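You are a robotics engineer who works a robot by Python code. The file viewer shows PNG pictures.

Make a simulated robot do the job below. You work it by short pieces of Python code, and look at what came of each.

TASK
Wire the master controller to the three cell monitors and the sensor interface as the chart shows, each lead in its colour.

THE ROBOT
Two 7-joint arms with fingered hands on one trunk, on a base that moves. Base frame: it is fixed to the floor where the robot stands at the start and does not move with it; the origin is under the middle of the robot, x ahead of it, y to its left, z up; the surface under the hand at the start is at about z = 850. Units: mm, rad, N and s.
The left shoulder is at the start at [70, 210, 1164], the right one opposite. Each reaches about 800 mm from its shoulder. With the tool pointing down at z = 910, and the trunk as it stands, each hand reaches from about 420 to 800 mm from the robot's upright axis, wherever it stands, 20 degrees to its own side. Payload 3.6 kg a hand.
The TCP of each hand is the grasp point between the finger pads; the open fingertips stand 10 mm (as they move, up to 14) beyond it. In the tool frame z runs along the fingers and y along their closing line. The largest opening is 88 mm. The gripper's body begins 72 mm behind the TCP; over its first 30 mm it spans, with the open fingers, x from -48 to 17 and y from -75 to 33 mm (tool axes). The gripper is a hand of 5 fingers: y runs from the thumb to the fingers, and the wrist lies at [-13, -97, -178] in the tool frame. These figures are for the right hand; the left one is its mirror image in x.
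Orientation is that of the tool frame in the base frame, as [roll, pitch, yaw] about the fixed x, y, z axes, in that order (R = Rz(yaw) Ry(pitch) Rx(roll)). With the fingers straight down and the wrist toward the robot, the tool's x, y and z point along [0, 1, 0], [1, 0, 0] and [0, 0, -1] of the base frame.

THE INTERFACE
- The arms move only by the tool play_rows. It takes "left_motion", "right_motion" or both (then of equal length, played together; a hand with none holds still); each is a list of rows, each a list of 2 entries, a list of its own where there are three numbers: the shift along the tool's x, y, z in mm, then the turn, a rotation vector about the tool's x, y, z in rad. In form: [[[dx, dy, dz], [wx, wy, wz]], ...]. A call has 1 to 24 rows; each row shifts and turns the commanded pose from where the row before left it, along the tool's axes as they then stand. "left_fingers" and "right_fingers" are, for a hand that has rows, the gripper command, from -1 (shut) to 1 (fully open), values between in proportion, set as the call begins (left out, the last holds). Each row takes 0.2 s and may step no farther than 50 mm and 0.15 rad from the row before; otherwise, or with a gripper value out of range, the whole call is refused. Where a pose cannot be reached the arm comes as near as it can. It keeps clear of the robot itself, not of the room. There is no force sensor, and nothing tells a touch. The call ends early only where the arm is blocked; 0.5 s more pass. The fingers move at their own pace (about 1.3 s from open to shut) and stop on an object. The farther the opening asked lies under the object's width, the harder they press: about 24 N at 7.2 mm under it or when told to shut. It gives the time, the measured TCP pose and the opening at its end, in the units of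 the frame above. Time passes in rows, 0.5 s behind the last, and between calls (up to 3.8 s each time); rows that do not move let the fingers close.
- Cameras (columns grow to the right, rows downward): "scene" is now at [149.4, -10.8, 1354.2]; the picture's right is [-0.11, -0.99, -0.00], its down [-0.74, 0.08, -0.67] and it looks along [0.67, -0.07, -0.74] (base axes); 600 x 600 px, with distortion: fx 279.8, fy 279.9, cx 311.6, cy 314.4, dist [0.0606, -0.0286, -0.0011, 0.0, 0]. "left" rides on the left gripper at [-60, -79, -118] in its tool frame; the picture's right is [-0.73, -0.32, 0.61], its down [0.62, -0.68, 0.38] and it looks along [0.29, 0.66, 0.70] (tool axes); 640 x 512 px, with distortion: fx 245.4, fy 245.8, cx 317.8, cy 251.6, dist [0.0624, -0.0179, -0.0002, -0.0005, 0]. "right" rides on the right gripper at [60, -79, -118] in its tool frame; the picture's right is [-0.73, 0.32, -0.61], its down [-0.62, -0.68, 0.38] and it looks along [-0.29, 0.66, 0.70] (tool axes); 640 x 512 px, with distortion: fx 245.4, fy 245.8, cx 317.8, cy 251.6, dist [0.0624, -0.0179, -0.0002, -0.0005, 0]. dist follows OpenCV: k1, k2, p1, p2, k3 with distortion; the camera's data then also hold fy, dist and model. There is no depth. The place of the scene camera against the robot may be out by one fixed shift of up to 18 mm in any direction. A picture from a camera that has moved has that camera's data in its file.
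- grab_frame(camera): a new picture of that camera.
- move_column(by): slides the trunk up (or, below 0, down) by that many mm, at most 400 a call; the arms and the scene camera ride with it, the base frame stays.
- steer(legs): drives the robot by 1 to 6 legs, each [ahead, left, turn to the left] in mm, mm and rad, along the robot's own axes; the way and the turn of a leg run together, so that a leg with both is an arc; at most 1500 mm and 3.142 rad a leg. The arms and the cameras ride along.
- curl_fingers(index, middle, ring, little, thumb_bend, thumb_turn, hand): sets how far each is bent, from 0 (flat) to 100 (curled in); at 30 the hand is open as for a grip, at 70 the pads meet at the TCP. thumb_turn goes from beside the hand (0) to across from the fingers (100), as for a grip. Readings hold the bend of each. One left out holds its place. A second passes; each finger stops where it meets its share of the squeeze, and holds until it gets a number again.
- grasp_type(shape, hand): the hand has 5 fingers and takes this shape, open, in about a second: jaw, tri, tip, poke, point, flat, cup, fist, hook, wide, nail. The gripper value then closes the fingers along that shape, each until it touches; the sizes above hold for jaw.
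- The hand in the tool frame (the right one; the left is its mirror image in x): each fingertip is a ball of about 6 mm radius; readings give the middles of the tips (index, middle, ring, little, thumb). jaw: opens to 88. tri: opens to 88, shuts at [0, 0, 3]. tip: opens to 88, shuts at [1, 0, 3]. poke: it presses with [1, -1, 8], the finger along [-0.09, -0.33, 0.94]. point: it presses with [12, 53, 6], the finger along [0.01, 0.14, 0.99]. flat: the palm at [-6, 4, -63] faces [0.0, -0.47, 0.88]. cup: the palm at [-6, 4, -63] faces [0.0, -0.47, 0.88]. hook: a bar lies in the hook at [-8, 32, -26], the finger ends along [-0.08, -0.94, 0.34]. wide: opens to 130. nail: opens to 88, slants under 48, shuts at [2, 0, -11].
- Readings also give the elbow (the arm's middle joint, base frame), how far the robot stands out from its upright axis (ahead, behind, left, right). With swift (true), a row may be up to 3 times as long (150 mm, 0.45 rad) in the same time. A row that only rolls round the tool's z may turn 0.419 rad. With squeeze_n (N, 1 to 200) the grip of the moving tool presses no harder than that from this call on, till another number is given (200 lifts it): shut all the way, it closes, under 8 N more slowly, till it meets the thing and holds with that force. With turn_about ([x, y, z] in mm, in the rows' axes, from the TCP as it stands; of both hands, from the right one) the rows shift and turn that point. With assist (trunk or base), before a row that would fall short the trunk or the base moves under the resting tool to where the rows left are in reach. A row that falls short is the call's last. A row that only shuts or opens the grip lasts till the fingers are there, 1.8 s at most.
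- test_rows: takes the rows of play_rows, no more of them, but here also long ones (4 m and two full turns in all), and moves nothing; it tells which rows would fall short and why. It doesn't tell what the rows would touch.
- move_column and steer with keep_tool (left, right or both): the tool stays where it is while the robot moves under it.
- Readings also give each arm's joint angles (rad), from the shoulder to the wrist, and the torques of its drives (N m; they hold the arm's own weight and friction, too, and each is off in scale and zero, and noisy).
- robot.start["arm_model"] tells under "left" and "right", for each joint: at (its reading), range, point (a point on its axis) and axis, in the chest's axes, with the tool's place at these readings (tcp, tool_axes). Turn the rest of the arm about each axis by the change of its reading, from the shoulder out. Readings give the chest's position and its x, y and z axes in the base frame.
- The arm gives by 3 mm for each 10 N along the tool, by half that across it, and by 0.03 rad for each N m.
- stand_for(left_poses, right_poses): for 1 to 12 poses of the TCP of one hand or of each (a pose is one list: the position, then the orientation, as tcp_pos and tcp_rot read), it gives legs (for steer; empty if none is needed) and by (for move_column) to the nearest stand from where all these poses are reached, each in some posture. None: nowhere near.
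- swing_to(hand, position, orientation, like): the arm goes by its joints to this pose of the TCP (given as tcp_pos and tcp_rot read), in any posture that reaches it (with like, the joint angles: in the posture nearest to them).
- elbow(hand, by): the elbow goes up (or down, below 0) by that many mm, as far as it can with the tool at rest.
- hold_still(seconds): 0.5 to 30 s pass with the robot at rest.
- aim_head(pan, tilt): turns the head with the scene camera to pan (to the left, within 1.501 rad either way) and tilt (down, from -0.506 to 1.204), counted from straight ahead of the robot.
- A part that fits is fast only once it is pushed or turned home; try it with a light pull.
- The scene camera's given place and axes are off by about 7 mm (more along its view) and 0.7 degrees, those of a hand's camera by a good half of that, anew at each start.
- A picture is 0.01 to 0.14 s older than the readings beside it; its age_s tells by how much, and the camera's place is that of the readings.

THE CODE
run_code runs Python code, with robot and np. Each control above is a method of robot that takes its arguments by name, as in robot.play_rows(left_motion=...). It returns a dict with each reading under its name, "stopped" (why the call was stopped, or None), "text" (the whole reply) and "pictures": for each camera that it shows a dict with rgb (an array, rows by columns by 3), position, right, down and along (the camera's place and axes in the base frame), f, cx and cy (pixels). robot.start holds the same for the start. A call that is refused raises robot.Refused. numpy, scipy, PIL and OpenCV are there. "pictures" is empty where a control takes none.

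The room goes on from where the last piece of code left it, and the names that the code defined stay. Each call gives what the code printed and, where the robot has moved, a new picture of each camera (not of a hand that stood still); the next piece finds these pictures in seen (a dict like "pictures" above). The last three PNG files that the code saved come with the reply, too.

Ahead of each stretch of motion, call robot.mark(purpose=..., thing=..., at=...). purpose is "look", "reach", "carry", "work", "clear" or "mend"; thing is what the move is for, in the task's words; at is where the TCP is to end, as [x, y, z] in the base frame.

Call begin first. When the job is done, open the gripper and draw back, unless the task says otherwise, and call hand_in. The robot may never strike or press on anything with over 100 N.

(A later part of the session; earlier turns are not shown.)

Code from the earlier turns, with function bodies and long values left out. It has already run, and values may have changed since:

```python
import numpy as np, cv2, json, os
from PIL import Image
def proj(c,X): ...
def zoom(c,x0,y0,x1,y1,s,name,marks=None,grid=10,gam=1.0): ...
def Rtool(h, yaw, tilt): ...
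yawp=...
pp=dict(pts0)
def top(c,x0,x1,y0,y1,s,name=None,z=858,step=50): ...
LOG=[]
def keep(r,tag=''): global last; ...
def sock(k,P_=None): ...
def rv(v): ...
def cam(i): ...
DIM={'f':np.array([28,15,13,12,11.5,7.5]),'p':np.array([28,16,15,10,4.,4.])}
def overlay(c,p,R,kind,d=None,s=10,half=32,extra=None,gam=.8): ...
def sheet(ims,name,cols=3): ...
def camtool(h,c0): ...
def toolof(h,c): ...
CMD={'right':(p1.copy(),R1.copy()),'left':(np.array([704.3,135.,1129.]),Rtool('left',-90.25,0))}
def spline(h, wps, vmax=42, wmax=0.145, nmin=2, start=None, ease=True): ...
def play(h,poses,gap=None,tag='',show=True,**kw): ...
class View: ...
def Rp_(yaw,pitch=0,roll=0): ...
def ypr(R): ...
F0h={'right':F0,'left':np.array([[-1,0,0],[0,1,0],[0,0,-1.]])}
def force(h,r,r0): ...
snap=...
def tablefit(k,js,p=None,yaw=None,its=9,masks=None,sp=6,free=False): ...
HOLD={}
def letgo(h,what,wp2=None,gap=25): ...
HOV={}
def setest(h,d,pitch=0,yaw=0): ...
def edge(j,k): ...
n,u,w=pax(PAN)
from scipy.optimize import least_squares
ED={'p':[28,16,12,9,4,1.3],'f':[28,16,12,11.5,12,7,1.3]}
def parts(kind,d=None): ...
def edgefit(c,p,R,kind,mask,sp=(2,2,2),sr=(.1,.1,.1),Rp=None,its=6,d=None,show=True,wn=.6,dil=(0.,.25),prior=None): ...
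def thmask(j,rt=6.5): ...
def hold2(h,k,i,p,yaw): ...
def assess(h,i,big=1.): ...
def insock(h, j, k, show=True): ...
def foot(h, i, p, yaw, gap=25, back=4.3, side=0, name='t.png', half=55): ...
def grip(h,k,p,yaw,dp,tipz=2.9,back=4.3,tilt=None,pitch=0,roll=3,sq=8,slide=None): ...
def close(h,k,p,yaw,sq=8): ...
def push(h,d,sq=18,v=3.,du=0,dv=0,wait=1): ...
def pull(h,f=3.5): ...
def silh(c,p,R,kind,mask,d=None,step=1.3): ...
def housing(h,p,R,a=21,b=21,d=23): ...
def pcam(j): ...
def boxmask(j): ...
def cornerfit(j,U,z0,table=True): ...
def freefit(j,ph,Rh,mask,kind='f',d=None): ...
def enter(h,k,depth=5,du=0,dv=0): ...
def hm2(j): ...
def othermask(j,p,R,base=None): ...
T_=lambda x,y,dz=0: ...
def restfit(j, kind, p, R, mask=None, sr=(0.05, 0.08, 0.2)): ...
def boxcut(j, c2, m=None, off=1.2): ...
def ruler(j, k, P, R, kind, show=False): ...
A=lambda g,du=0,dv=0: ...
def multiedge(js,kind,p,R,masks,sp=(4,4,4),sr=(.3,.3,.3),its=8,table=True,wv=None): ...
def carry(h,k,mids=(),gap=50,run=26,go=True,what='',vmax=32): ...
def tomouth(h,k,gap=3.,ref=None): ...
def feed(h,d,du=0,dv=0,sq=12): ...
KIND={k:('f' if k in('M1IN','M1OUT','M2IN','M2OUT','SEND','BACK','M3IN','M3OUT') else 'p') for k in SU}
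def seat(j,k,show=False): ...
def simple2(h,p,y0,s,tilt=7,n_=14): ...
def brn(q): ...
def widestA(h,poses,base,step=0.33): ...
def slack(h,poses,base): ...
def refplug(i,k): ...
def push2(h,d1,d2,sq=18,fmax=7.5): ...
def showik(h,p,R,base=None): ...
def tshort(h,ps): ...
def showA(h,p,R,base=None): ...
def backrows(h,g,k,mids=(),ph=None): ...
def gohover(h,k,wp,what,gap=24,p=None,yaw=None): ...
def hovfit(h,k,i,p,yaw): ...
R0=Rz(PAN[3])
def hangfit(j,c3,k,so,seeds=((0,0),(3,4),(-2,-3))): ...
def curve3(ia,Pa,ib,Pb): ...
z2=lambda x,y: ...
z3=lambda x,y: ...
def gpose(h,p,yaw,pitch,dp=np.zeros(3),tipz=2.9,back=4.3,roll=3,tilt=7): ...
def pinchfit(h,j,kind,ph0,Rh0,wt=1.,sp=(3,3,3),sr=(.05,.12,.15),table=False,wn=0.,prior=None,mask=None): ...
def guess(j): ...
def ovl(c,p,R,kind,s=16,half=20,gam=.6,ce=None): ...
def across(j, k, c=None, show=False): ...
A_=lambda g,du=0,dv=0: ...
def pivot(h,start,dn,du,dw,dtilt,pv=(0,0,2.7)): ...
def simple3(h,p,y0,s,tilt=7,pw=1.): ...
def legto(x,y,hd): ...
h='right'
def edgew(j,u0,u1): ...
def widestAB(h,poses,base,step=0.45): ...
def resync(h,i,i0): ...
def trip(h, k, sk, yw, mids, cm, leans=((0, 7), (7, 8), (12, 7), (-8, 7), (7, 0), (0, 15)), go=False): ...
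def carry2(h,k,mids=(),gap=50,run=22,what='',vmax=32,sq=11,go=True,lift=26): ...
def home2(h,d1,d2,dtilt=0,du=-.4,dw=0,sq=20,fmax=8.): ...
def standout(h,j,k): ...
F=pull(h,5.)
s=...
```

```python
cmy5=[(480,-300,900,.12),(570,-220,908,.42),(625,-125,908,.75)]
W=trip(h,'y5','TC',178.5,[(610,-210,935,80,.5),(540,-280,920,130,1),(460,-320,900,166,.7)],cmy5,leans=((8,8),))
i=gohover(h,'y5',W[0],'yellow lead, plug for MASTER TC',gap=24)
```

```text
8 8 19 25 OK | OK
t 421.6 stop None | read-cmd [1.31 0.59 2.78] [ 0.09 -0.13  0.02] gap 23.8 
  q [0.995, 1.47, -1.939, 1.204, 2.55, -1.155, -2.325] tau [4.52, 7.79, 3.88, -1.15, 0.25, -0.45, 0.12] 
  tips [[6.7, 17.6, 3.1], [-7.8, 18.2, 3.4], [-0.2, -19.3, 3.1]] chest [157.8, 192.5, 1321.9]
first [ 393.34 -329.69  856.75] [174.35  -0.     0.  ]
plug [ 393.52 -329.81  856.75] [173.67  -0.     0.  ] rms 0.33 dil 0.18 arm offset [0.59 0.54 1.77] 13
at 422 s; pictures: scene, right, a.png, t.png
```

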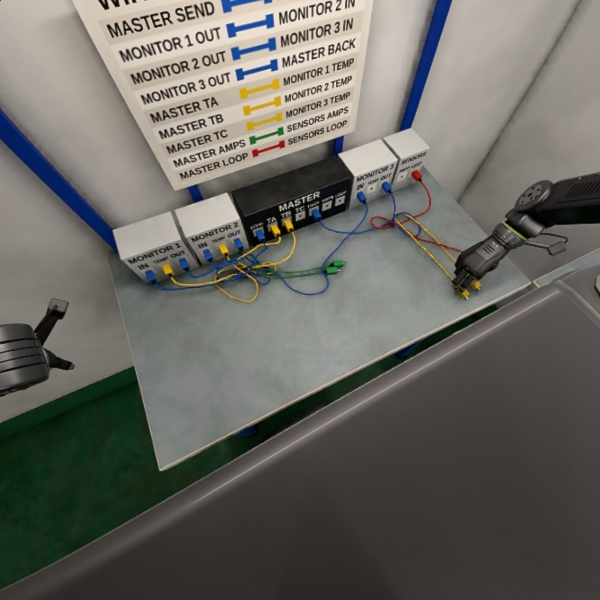

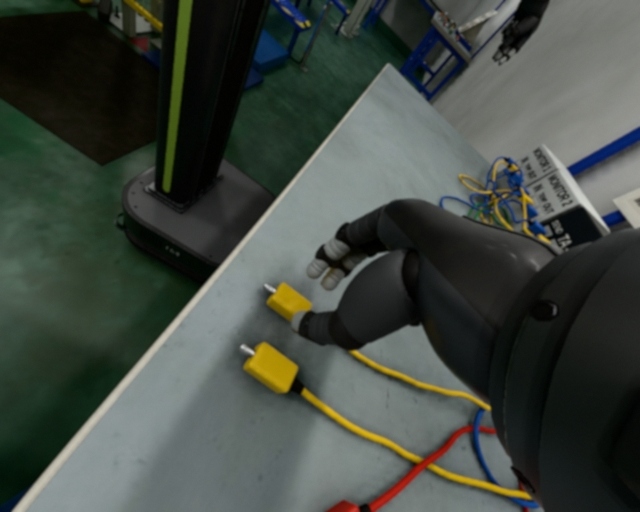

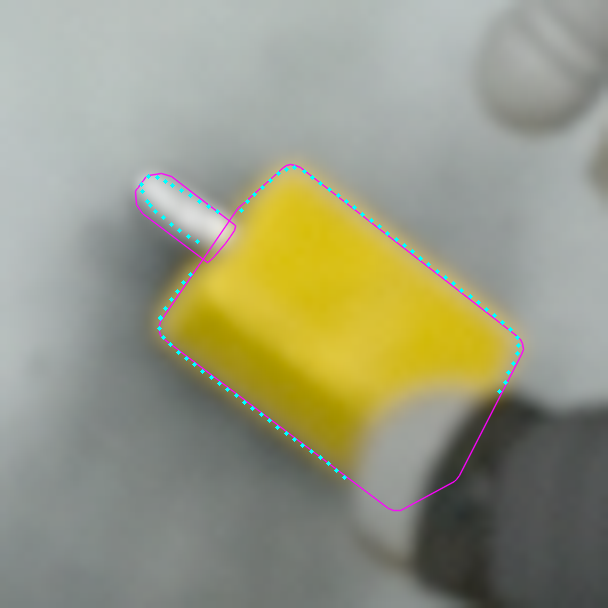

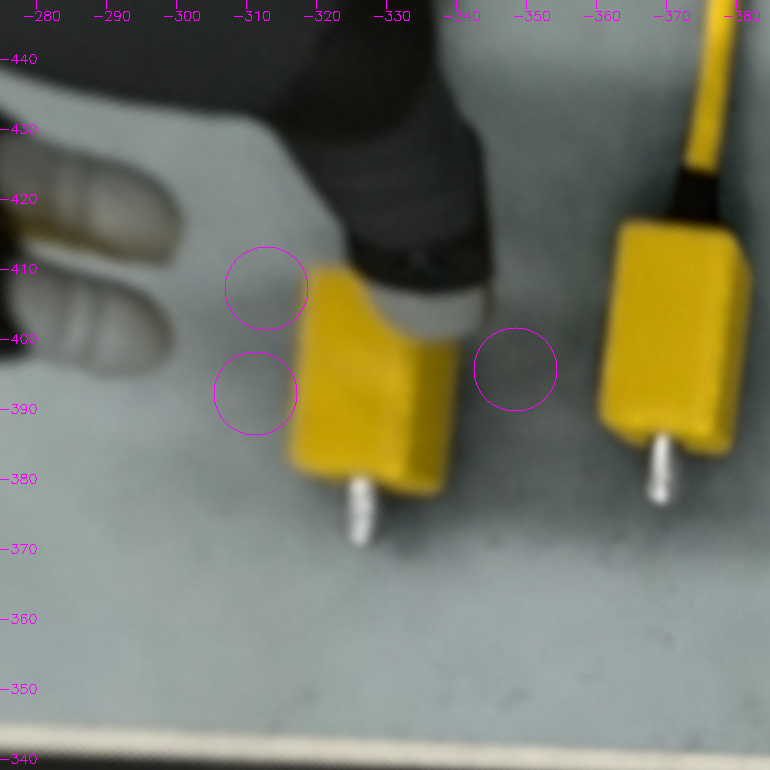

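```python
H=HOV[h];i=grip(h,'y5',H['p']+[0,-.3,0],176.5,np.array([.6,.5,1.5]),back=4.)
```

```text
F [ 0.13  0.83 -6.13]
t 424.4 stop None | read-cmd [2.04 0.93 2.98] [-0.16 -0.   -0.01] gap 8.2 
  q [0.89, 1.372, -1.944, 1.051, 2.716, -1.185, -2.431] tau [2.98, 6.01, 1.97, -0.33, 0.35, -0.15, -0.02] 
  tips [[7.3, 9.3, 3.4], [-7.1, 8.7, 3.7], [1.0, -15.3, 2.7]] chest [158.5, 191.9, 1320.3]
  F [-0.27  1.69 -0.32]
closed: tool-cmd [1.66 0.81 2.92] in hand [ 3.7  -2.59  4.66] [-2.74 -7.16  2.51] rms 0.37 dil 0.24 tips in plug [[4.0, -11.6, 2.3], [-10.3, -11.8, 0.2], [-3.5, 12.6, 1.0]]
at 424 s; pictures: scene, right, a.png
```

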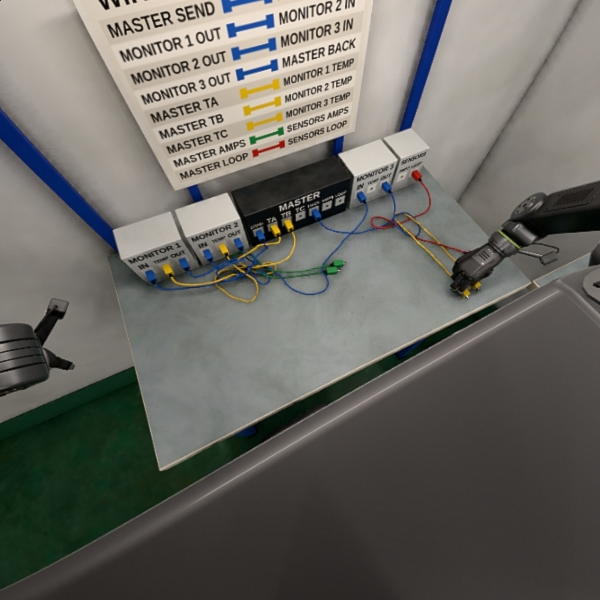

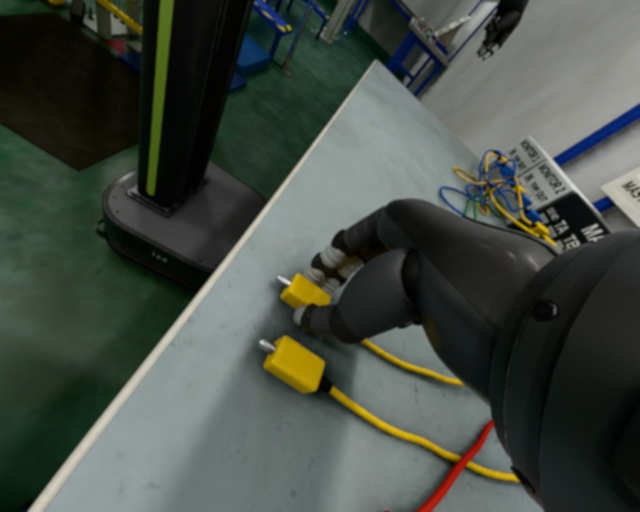

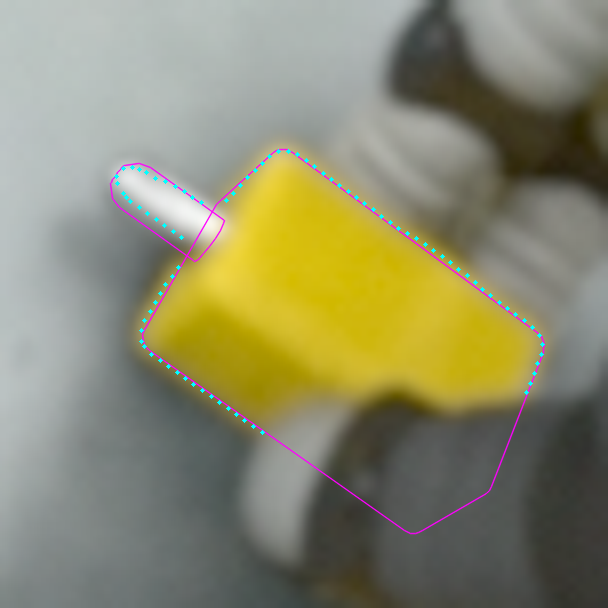

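```python
import inspect
i=carry2(h,'TC',cmy5,what='yellow lead to MASTER TC')
```

```text
rows 26
t 431.5 stop None | read-cmd [ 0.83  0.48 -0.64] [ 0.2   0.09 -0.1 ] gap 7.9 
  q [1.47, 0.417, -2.278, 1.375, 1.155, -1.393, 2.793] tau [13.94, 0.48, 4.48, -0.65, -0.22, -0.35, 0.03] 
  tips [[7.8, 8.6, 3.2], [-7.9, 8.4, 2.7], [1.4, -13.6, 3.3]] chest [160.0, 194.1, 1320.5]
in hand [ 3.34 -2.45  4.86] [-1.49 -8.55  2.85] tip change [-0.42 -0.35  0.75] rms 0.34 dil 0.14 tips [[4.4, -10.8, 2.9], [-11.2, -11.1, 1.1], [-2.4, 11.1, 0.7]] 
 arm offset [ 1.57  0.52 -0.81] [ 0.02  0.18 -0.07] (np.float64(0.14), 8)
at 432 s; pictures: scene, right, a.png
```

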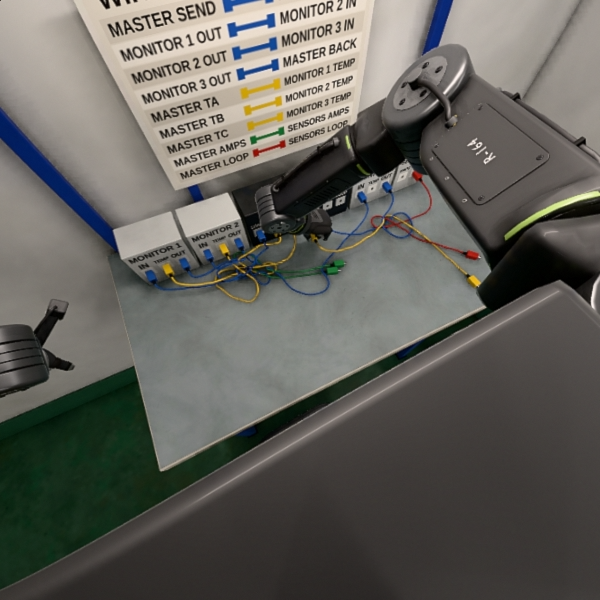

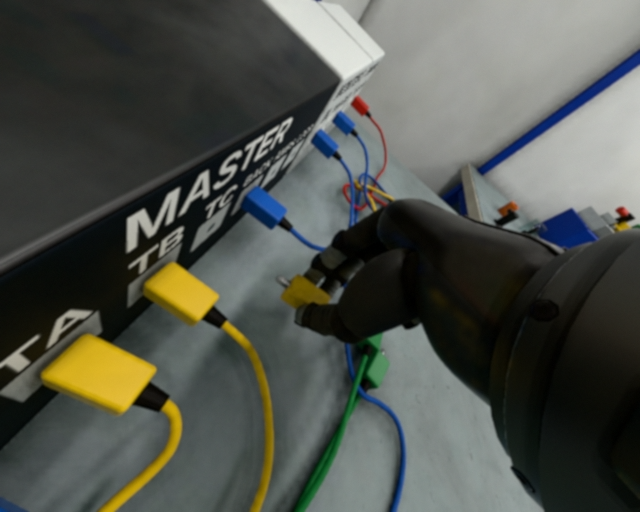

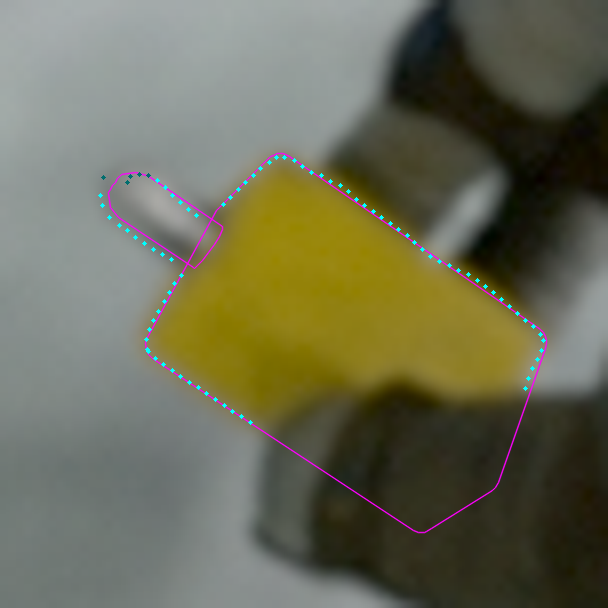

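```python
refTB=refplug(i,'TB'); refB=refplug(i,'BACK')
H=HOLD[h];print(H['est'][0],ypr(F0h[h].T@H['est'][1]), H['table'][0])
```

```text
ref TB [-14.65  -0.75  -0.43] [-1.85  2.06  0.25] rms 0.28 n 164
ref BACK [-13.64   0.23   0.02] [-0.66  0.18  0.3 ] rms 0.26 n 94
[ 3.34 -2.45  4.86] [-1.49 -8.55  2.85] [ 3.7  -2.59  4.66]
at 432 s; pictures: none, as the robot has not moved
```

```python
setest(h,(-.2,-.4,.6),-1,1.3)
ct=camtool(h,LOG[i]['c']);a1=ovl(ct,*H['est'],'p')
robot.mark(purpose='carry',thing='yellow lead to MASTER TC',at=[round(float(v)) for v in sock('TC')-n*30])
e=tomouth(h,'TC',3.,ref=refB)
j=len(LOG)-1
c3,a=ruler(j,*refTB);pt,Rt=toolof(h,c3);p,R=H['est'];print((pt+Rt@(p+R[:,0]*(14+DIM['p'][3]))-sock('TC'))@np.array([n,u,w]).T)
sheet([a1,ovl(camtool(h,LOG[j]['c']),*H['est'],'p')],'b.png')
```

```text
tip [26.3  -1.9   8.13] [-1.38 -8.1   2.68]
mouth TC BACK seen off by [ 4.04  0.88 -0.  ] rms 0.21 n 26 tool-cmd [-3.3   1.22 -0.18]
offset cam [ 0.7   0.18 -0.18] read [0.93 0.51 0.58] assumed [ 1.57  0.52 -0.81]
moved in pinch [ 0.25 -0.03 -0.05] [-0.41  0.09  0.11] 80
tip n,u,w [-7.91 -0.55  0.6 ] ypr [ 0.12 -0.07 -0.09]
mouth TC TB seen off by [ 0.07  0.8  -0.  ] rms 0.27 n 56 tool-cmd [ 0.66  0.98 -0.18]
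[-3.94 -0.47  0.6 ]
at 433 s; pictures: scene, right, a.png, b.png
```

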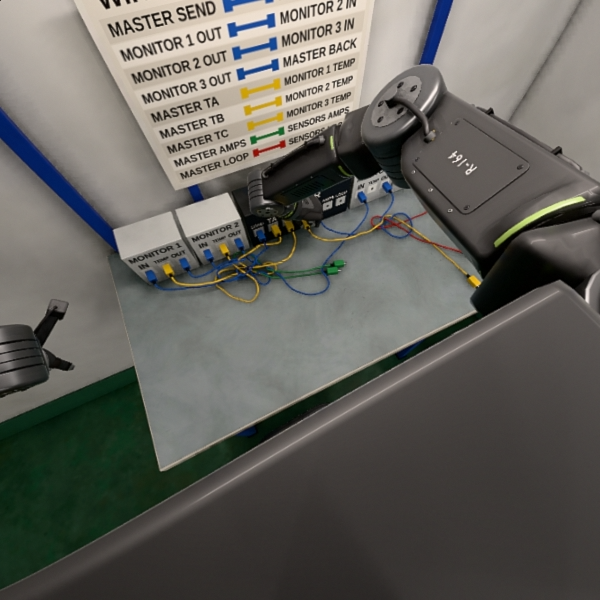

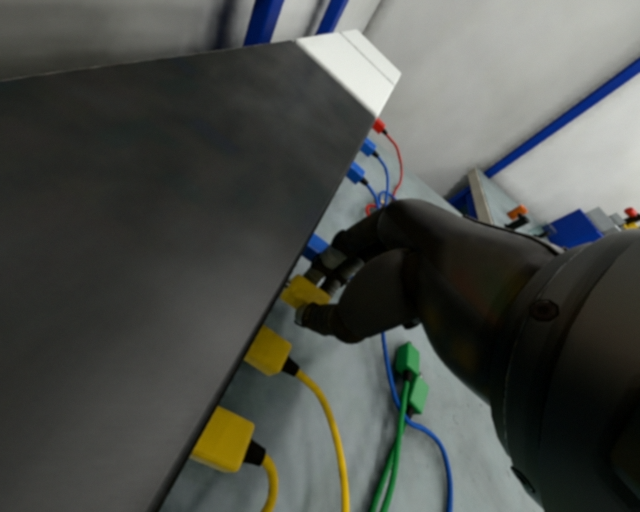

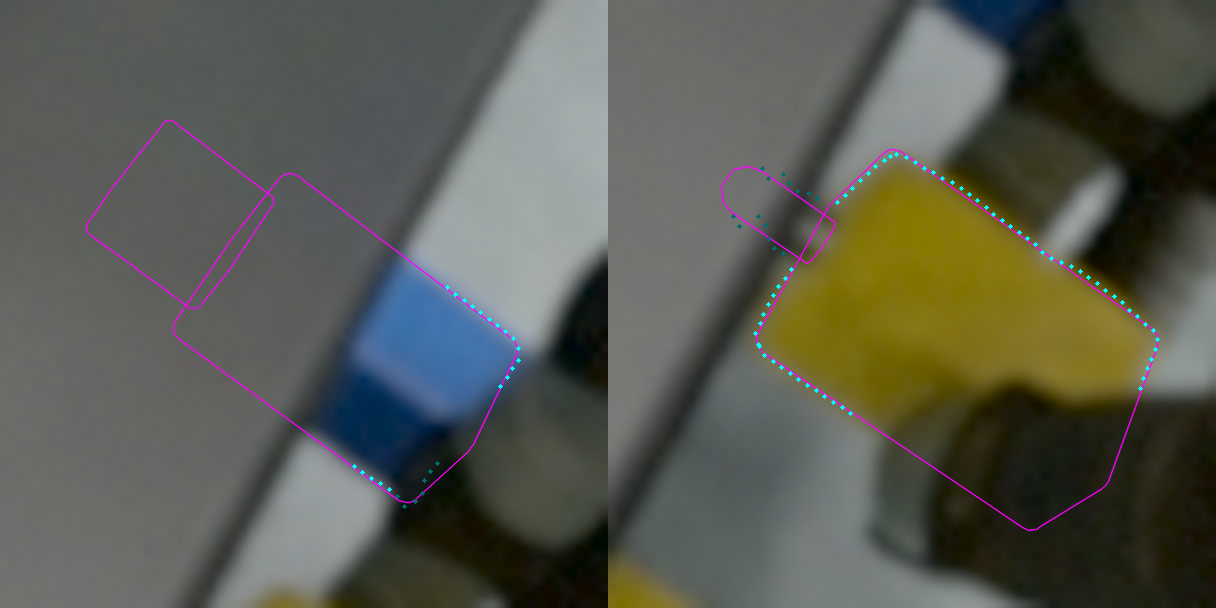

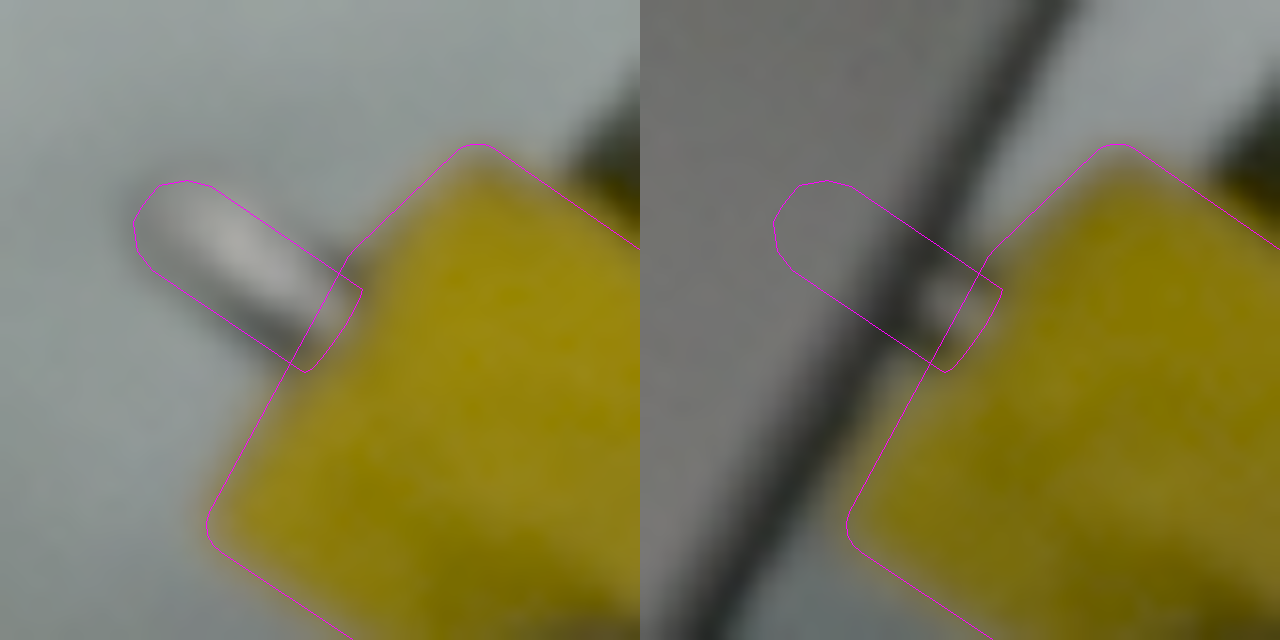

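```python
j=feed(h,6.8,.55,-.7)
```

```text
t 434.7 stop None | read-cmd [0.06 1.04 0.28] [-0.09  0.35  0.  ] gap 7.8 
  q [1.407, 0.325, -2.22, 1.075, 1.19, -1.356, 2.625] tau [16.59, -0.31, 4.76, -2.17, -0.68, 0.16, 0.13] 
  tips [[7.8, 8.6, 3.2], [-7.9, 8.4, 2.7], [-0.8, -13.7, 3.4]] chest [159.4, 192.6, 1321.2]
F [2.71 0.91 0.25]
tcp-panel 24.8 edge -0.0 | stands out 6.7 (sd 0.4) moved in pinch [-0.   0.2 -0.1] turn [ 0.2 -0.1  0. ] | u,w 0.2 -0.6 rms 0.22 n 24
at 435 s; pictures: scene, right, a.png
```

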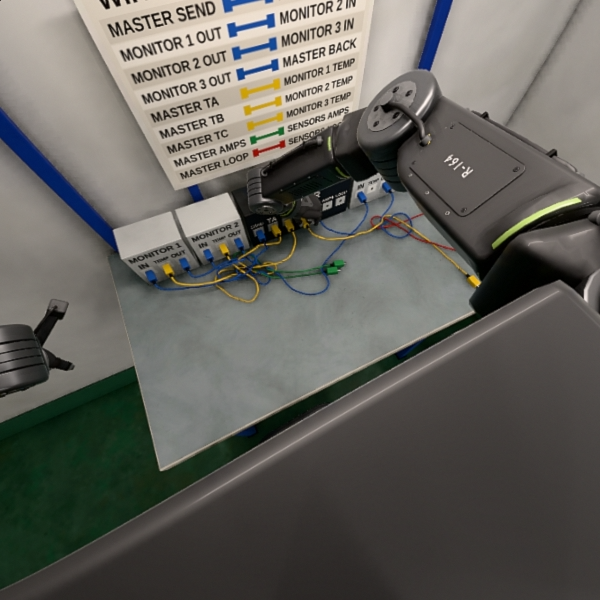

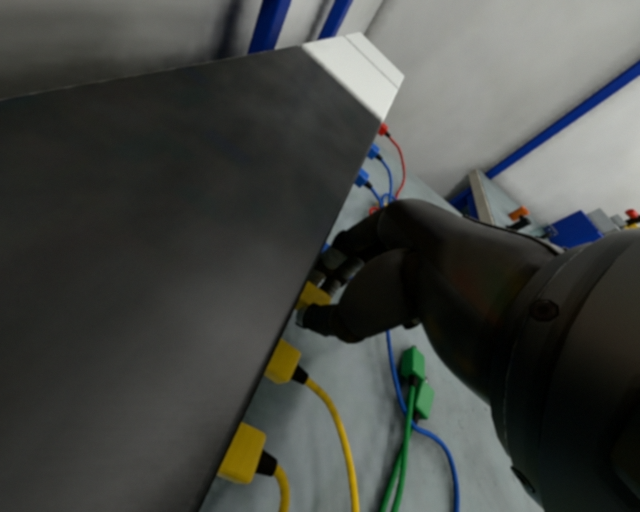

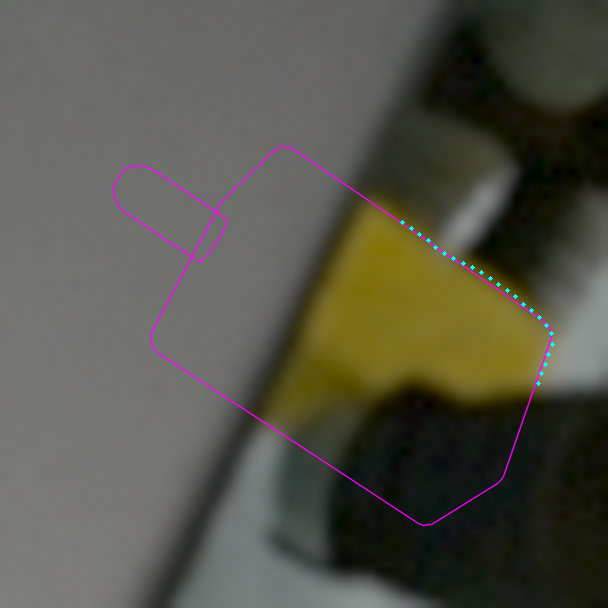

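```python
F=home2(h,4.5,14.5,0,du=-.5,sq=20)
```

```text
half F [7.55 1.8  0.13] [[7.6, 8.2, 2.8], [-8.1, 8.0, 3.0], [-0.8, -13.7, 3.4]]
t 437.1 stop None | read-cmd [-5.65 -0.16  0.48] [-0.09  0.41 -0.23] gap 6.3 
  q [1.382, 0.291, -2.203, 0.974, 1.204, -1.347, 2.562] tau [21.15, -1.66, 6.11, -4.11, -2.42, 2.19, 0.47] 
  tips [[7.6, 8.2, 2.8], [-9.0, 7.8, 3.6], [-2.6, -14.5, 2.6]] chest [155.0, 192.4, 1321.2]
F [16.64  1.95 -2.2 ]
tcp [-15.41   3.23   4.88]
hidden
at 437 s; pictures: scene, right, a.png
```

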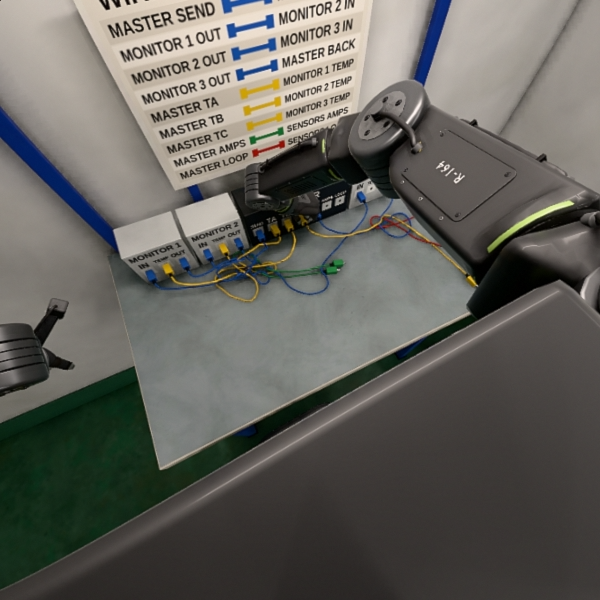

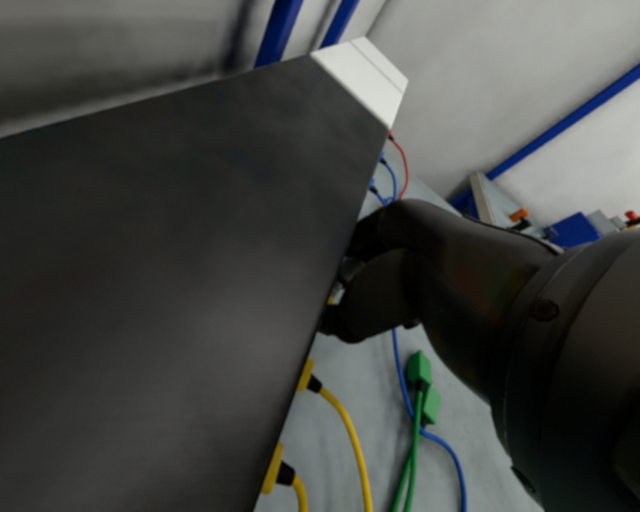

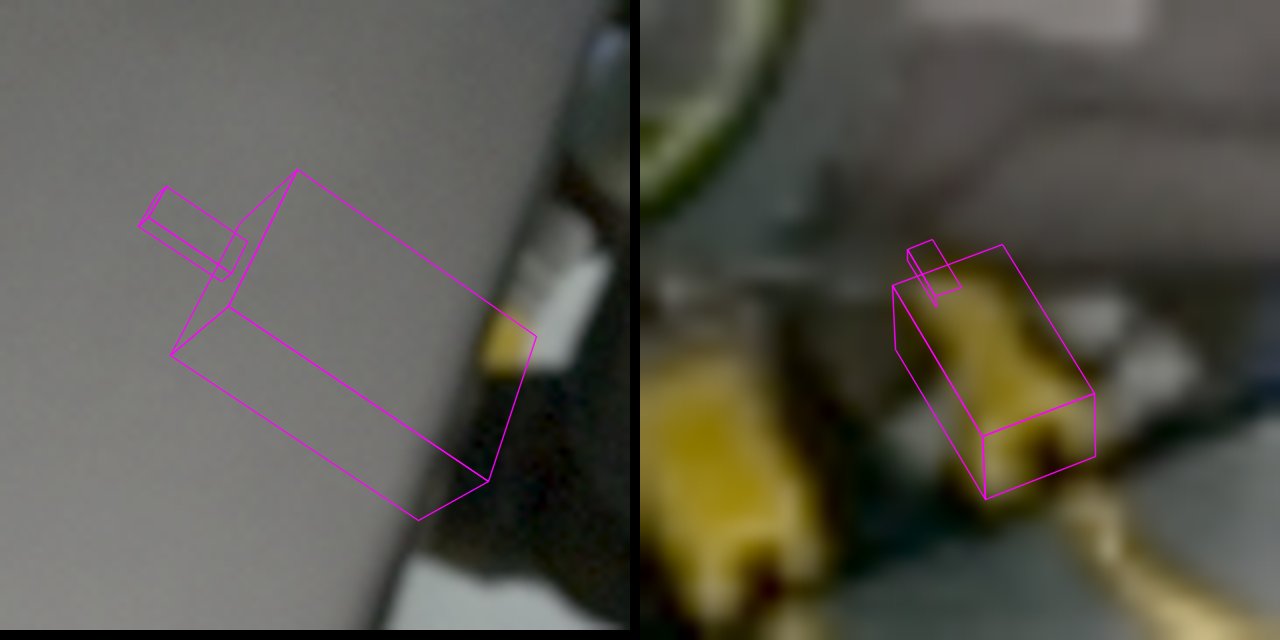

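```python
F=pull(h,4.0)
j=snap(h,'pulled TC',free=False);standout(h,j,'TC')
```

```text
t 438.5 stop None | read-cmd [1.71 0.77 0.18] [-0.03  0.18  0.12] gap 6.5 
  q [1.417, 0.311, -2.244, 1.059, 1.213, -1.339, 2.621] tau [14.43, 1.04, 3.44, -1.09, 0.1, -1.0, 0.02] 
  tips [[2.3, 6.1, 1.6], [-6.3, 7.0, 2.8], [2.0, -15.4, 3.2]] chest [161.0, 193.5, 1319.7]
pull F [-4.18 -0.9   1.75]
tcp [-19.9    2.24   4.64]
stands out 0.5 u -1.4 13 0.26
at 439 s; pictures: scene, right, a.png
```

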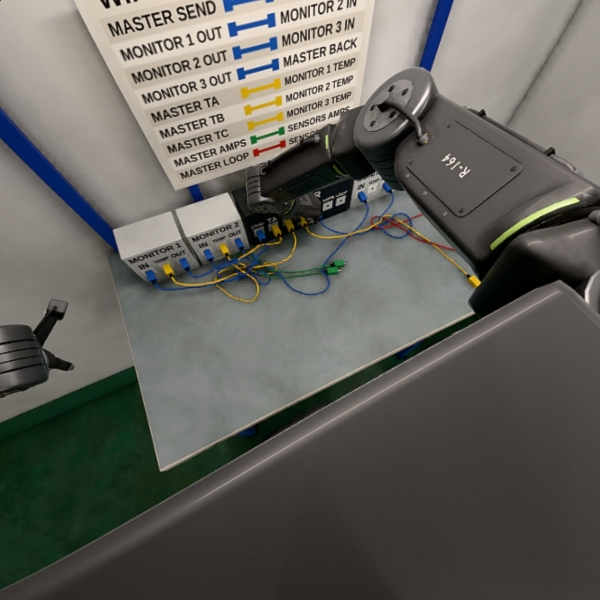

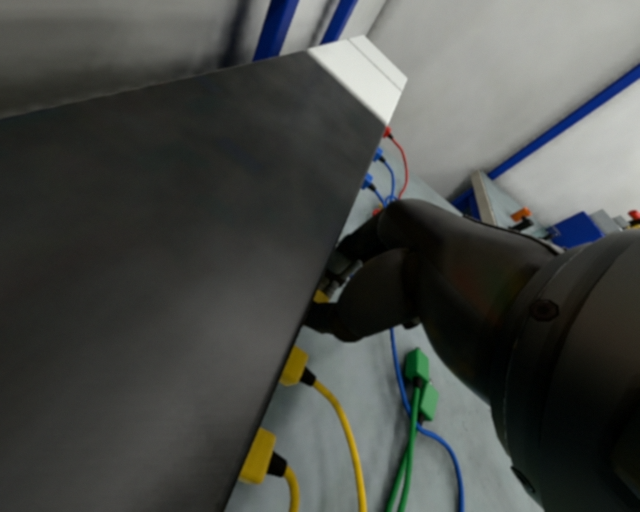

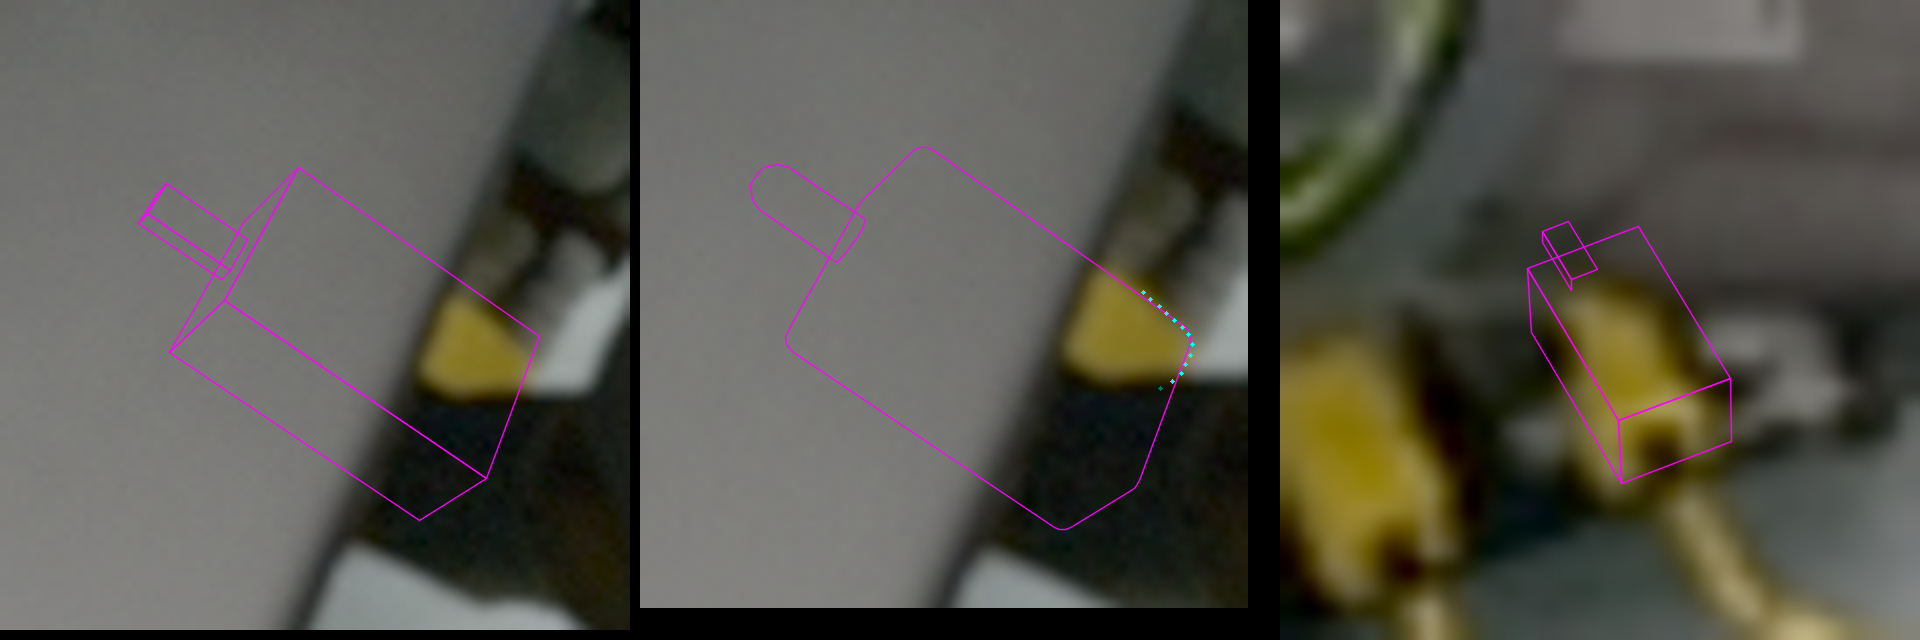

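```python
c=cam(229)
a=top(c,540,740,-160,60,4.5);b=zoom(LOG[229]['c']['rgb'],370,330,460,440,9) if False else None
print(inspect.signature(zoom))
Image.fromarray(a).save('a.png')
im=LOG[229]['c']['rgb'][330:450,370:470];Image.fromarray(cv2.resize(im,None,fx=8,fy=8,interpolation=cv2.INTER_CUBIC)).save('b.png')
cs=robot.grab_frame(camera='scene')['pictures']['scene'];top(cs,380,800,-480,360,1.6,'c.png');
```

```text
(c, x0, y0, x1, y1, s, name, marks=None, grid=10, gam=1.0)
at 439 s; pictures: a.png, b.png, c.png
```

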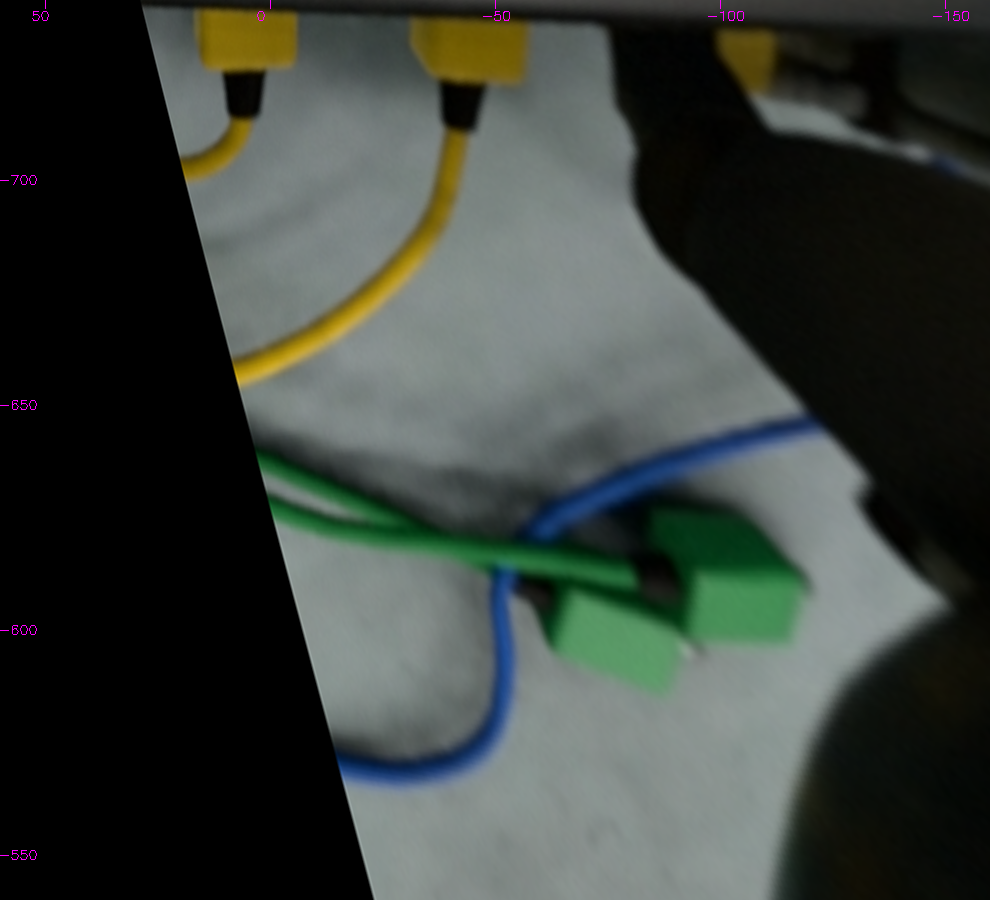

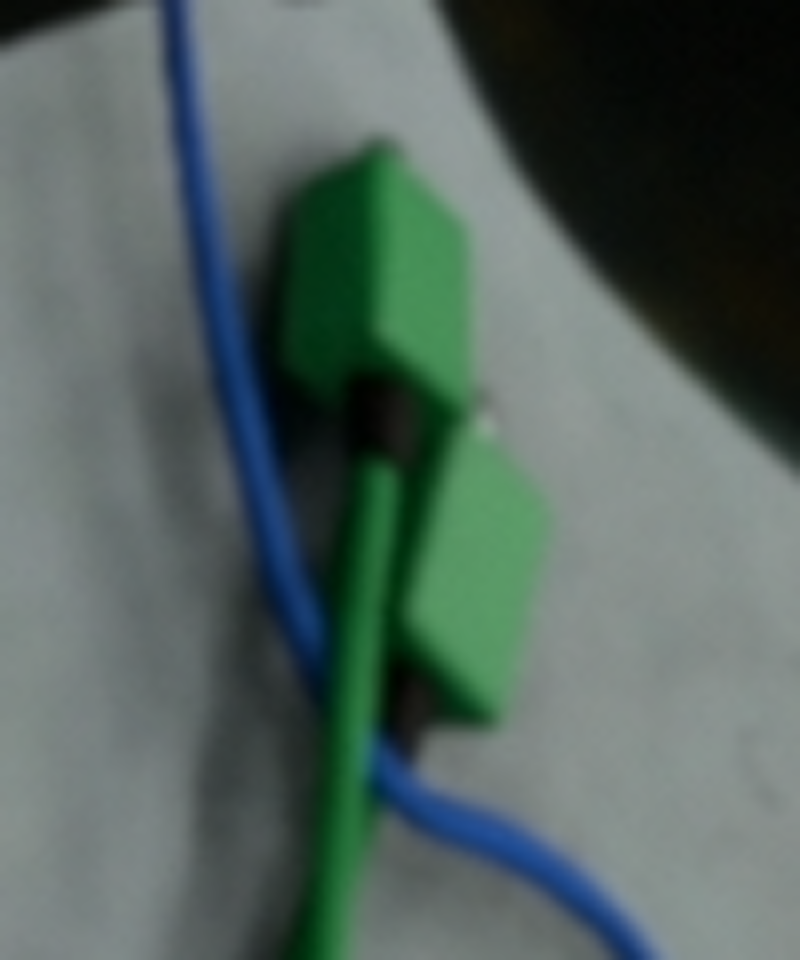

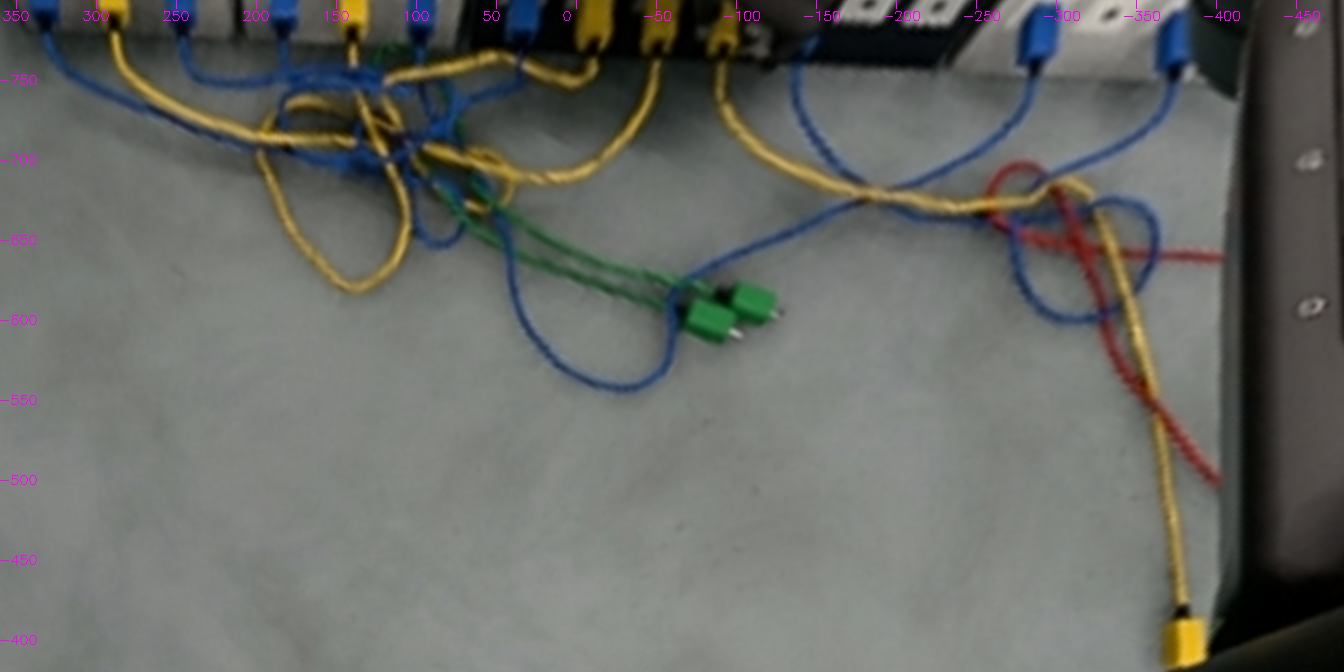

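```python
print(DIM,ED)
ims=[]
for q in (224,225,229):
    c=pcam(q);Q=proj(c,np.array([608,-88,858.]))[0].astype(int);a=c['rgb'][Q[1]-50:Q[1]+50,Q[0]-40:Q[0]+40];ims.append(cv2.resize((255*(a/255.)**.7).astype(np.uint8),None,fx=7,fy=7,interpolation=cv2.INTER_CUBIC));print(c['position'])
sheet(ims,'a.png')
```

```text
(c, p, R, kind, mask, sp=(2, 2, 2), sr=(0.1, 0.1, 0.1), Rp=None, its=6, d=None, show=True, wn=0.6, dil=(0.0, 0.25), prior=None)
{'f': array([27.8, 15.7, 11.7, 11.5, 11.9,  7. ,  1.2]), 'p': array([28. , 16.2, 11.7,  9. ,  3.8,  2. ,  1.2])} {'p': [28, 16, 12, 9, 4, 1.3], 'f': [28, 16, 12, 11.5, 12, 7, 1.3]}
[ 741.25   21.35 1026.48]
[ 785.15   18.17 1028.78]
[ 795.34   18.24 1028.45]
at 439 s; pictures: a.png
```

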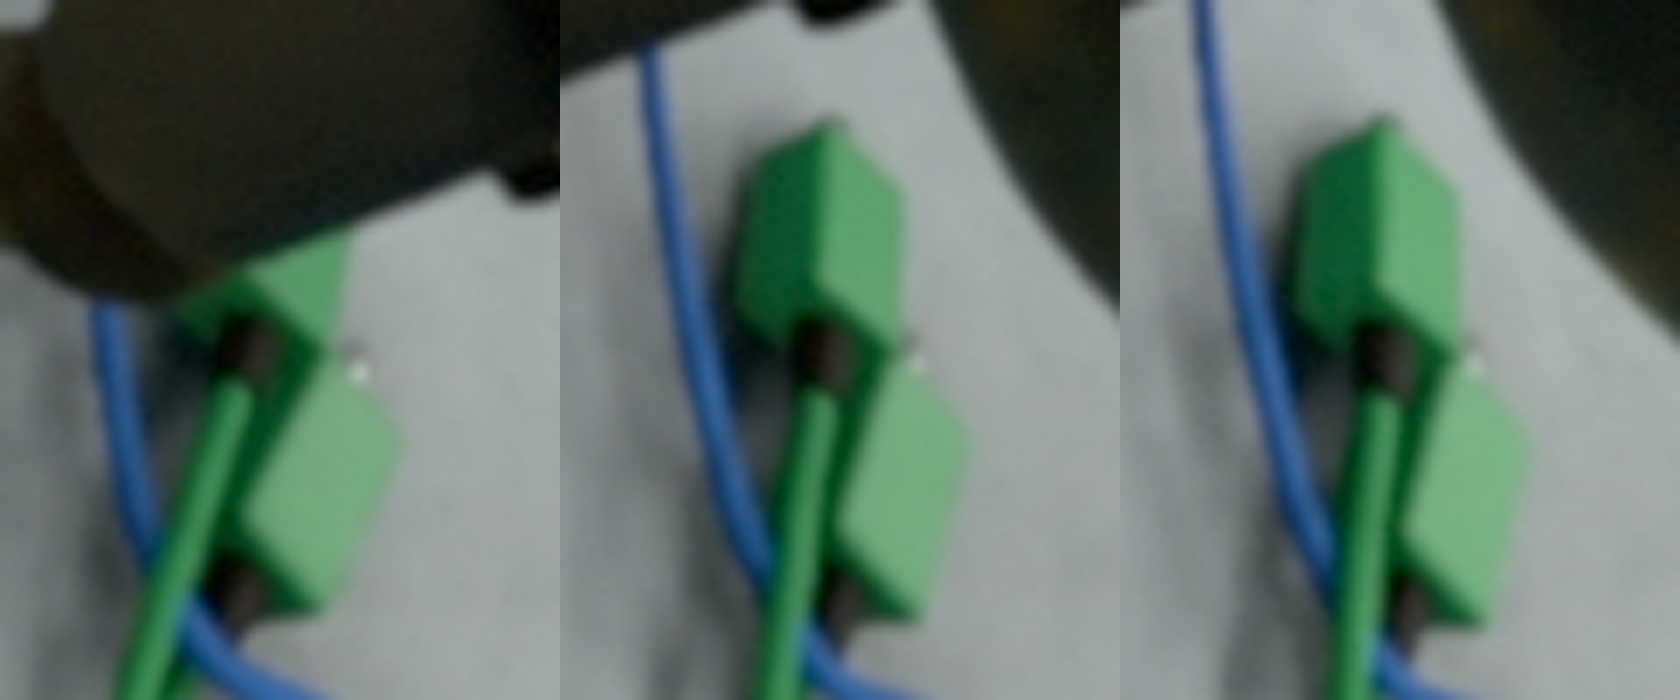

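```python
def cornerfit(c,Q0,s,pts,p,R,table=True):
    V=np.array([v for v,q in pts],float);T=np.array([q for v,q in pts],float)/s+Q0-.5+.5/s
    def f(z):
        R_=R@rv(z[3:]);r=((proj(c,V@R_.T+p+z[:3])-T)).ravel()
        return np.r_[r,(min((V_@R_.T+p+z[:3])[:,2].min() for V_ in parts('p'))-850.75)/.3 if table else 0,z[3:]*.5]
    o=least_squares(f,np.zeros(6));return p+o.x[:3],R@rv(o.x[3:]),np.round(o.fun,1)
c=pcam(229);Q=proj(c,np.array([608,-88,858.]))[0].astype(int);Q0=Q-[40,50]
a,b,d=13.6,7.6,5.6
p2,R2,r=cornerfit(c,Q0,7,[((-a,b,d),(283,532)),((-a,-b,d),(365,622)),((a,-b,d),(415,440)),((a,b,d),(350,355))],pp['g2'],Rp_(yawp['g2']));print(p2,ypr(R2),r)
p1,R1,r=cornerfit(c,Q0,7,[((-a,b,d),(255,285)),((-a,-b,d),(340,355)),((a,-b,d),(340,200)),((a,b,d),(265,120)),((-a,b,-d),(173,310)),((a,b,-d),(185,165))],pp['g1'],Rp_(yawp['g1']));print(p1,ypr(R1),r)
ims=[]
for q in (224,229):
    ims+= [ovl(pcam(q),p2,R2,'p',s=8,half=40,ce=p2),ovl(pcam(q),p1,R1,'p',s=8,half=40,ce=p1)]
sheet(ims[1:],'a.png')
print('g1 in g2 frame',R2.T@(p1-p2))
```

```text
[603.45 -75.22 857.96] [-111.91    2.03    7.27] [ 0.5 -0.8 -0.3  1.9  0.4  0.3 -0.4 -1.7 -0.1  0.1 -0.  -0. ]
[613.73 -98.2  859.66] [-105.82  -12.5    -2.64] [-0.8 -1.1  0.3  1.5 -0.3  0.3 -1.5  0.5  1.2  0.   1.1 -1.2 -0.  -0.   0.1  0. ]
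g1 in g2 frame [17.54 18.1  -1.22]
at 439 s; pictures: a.png
```

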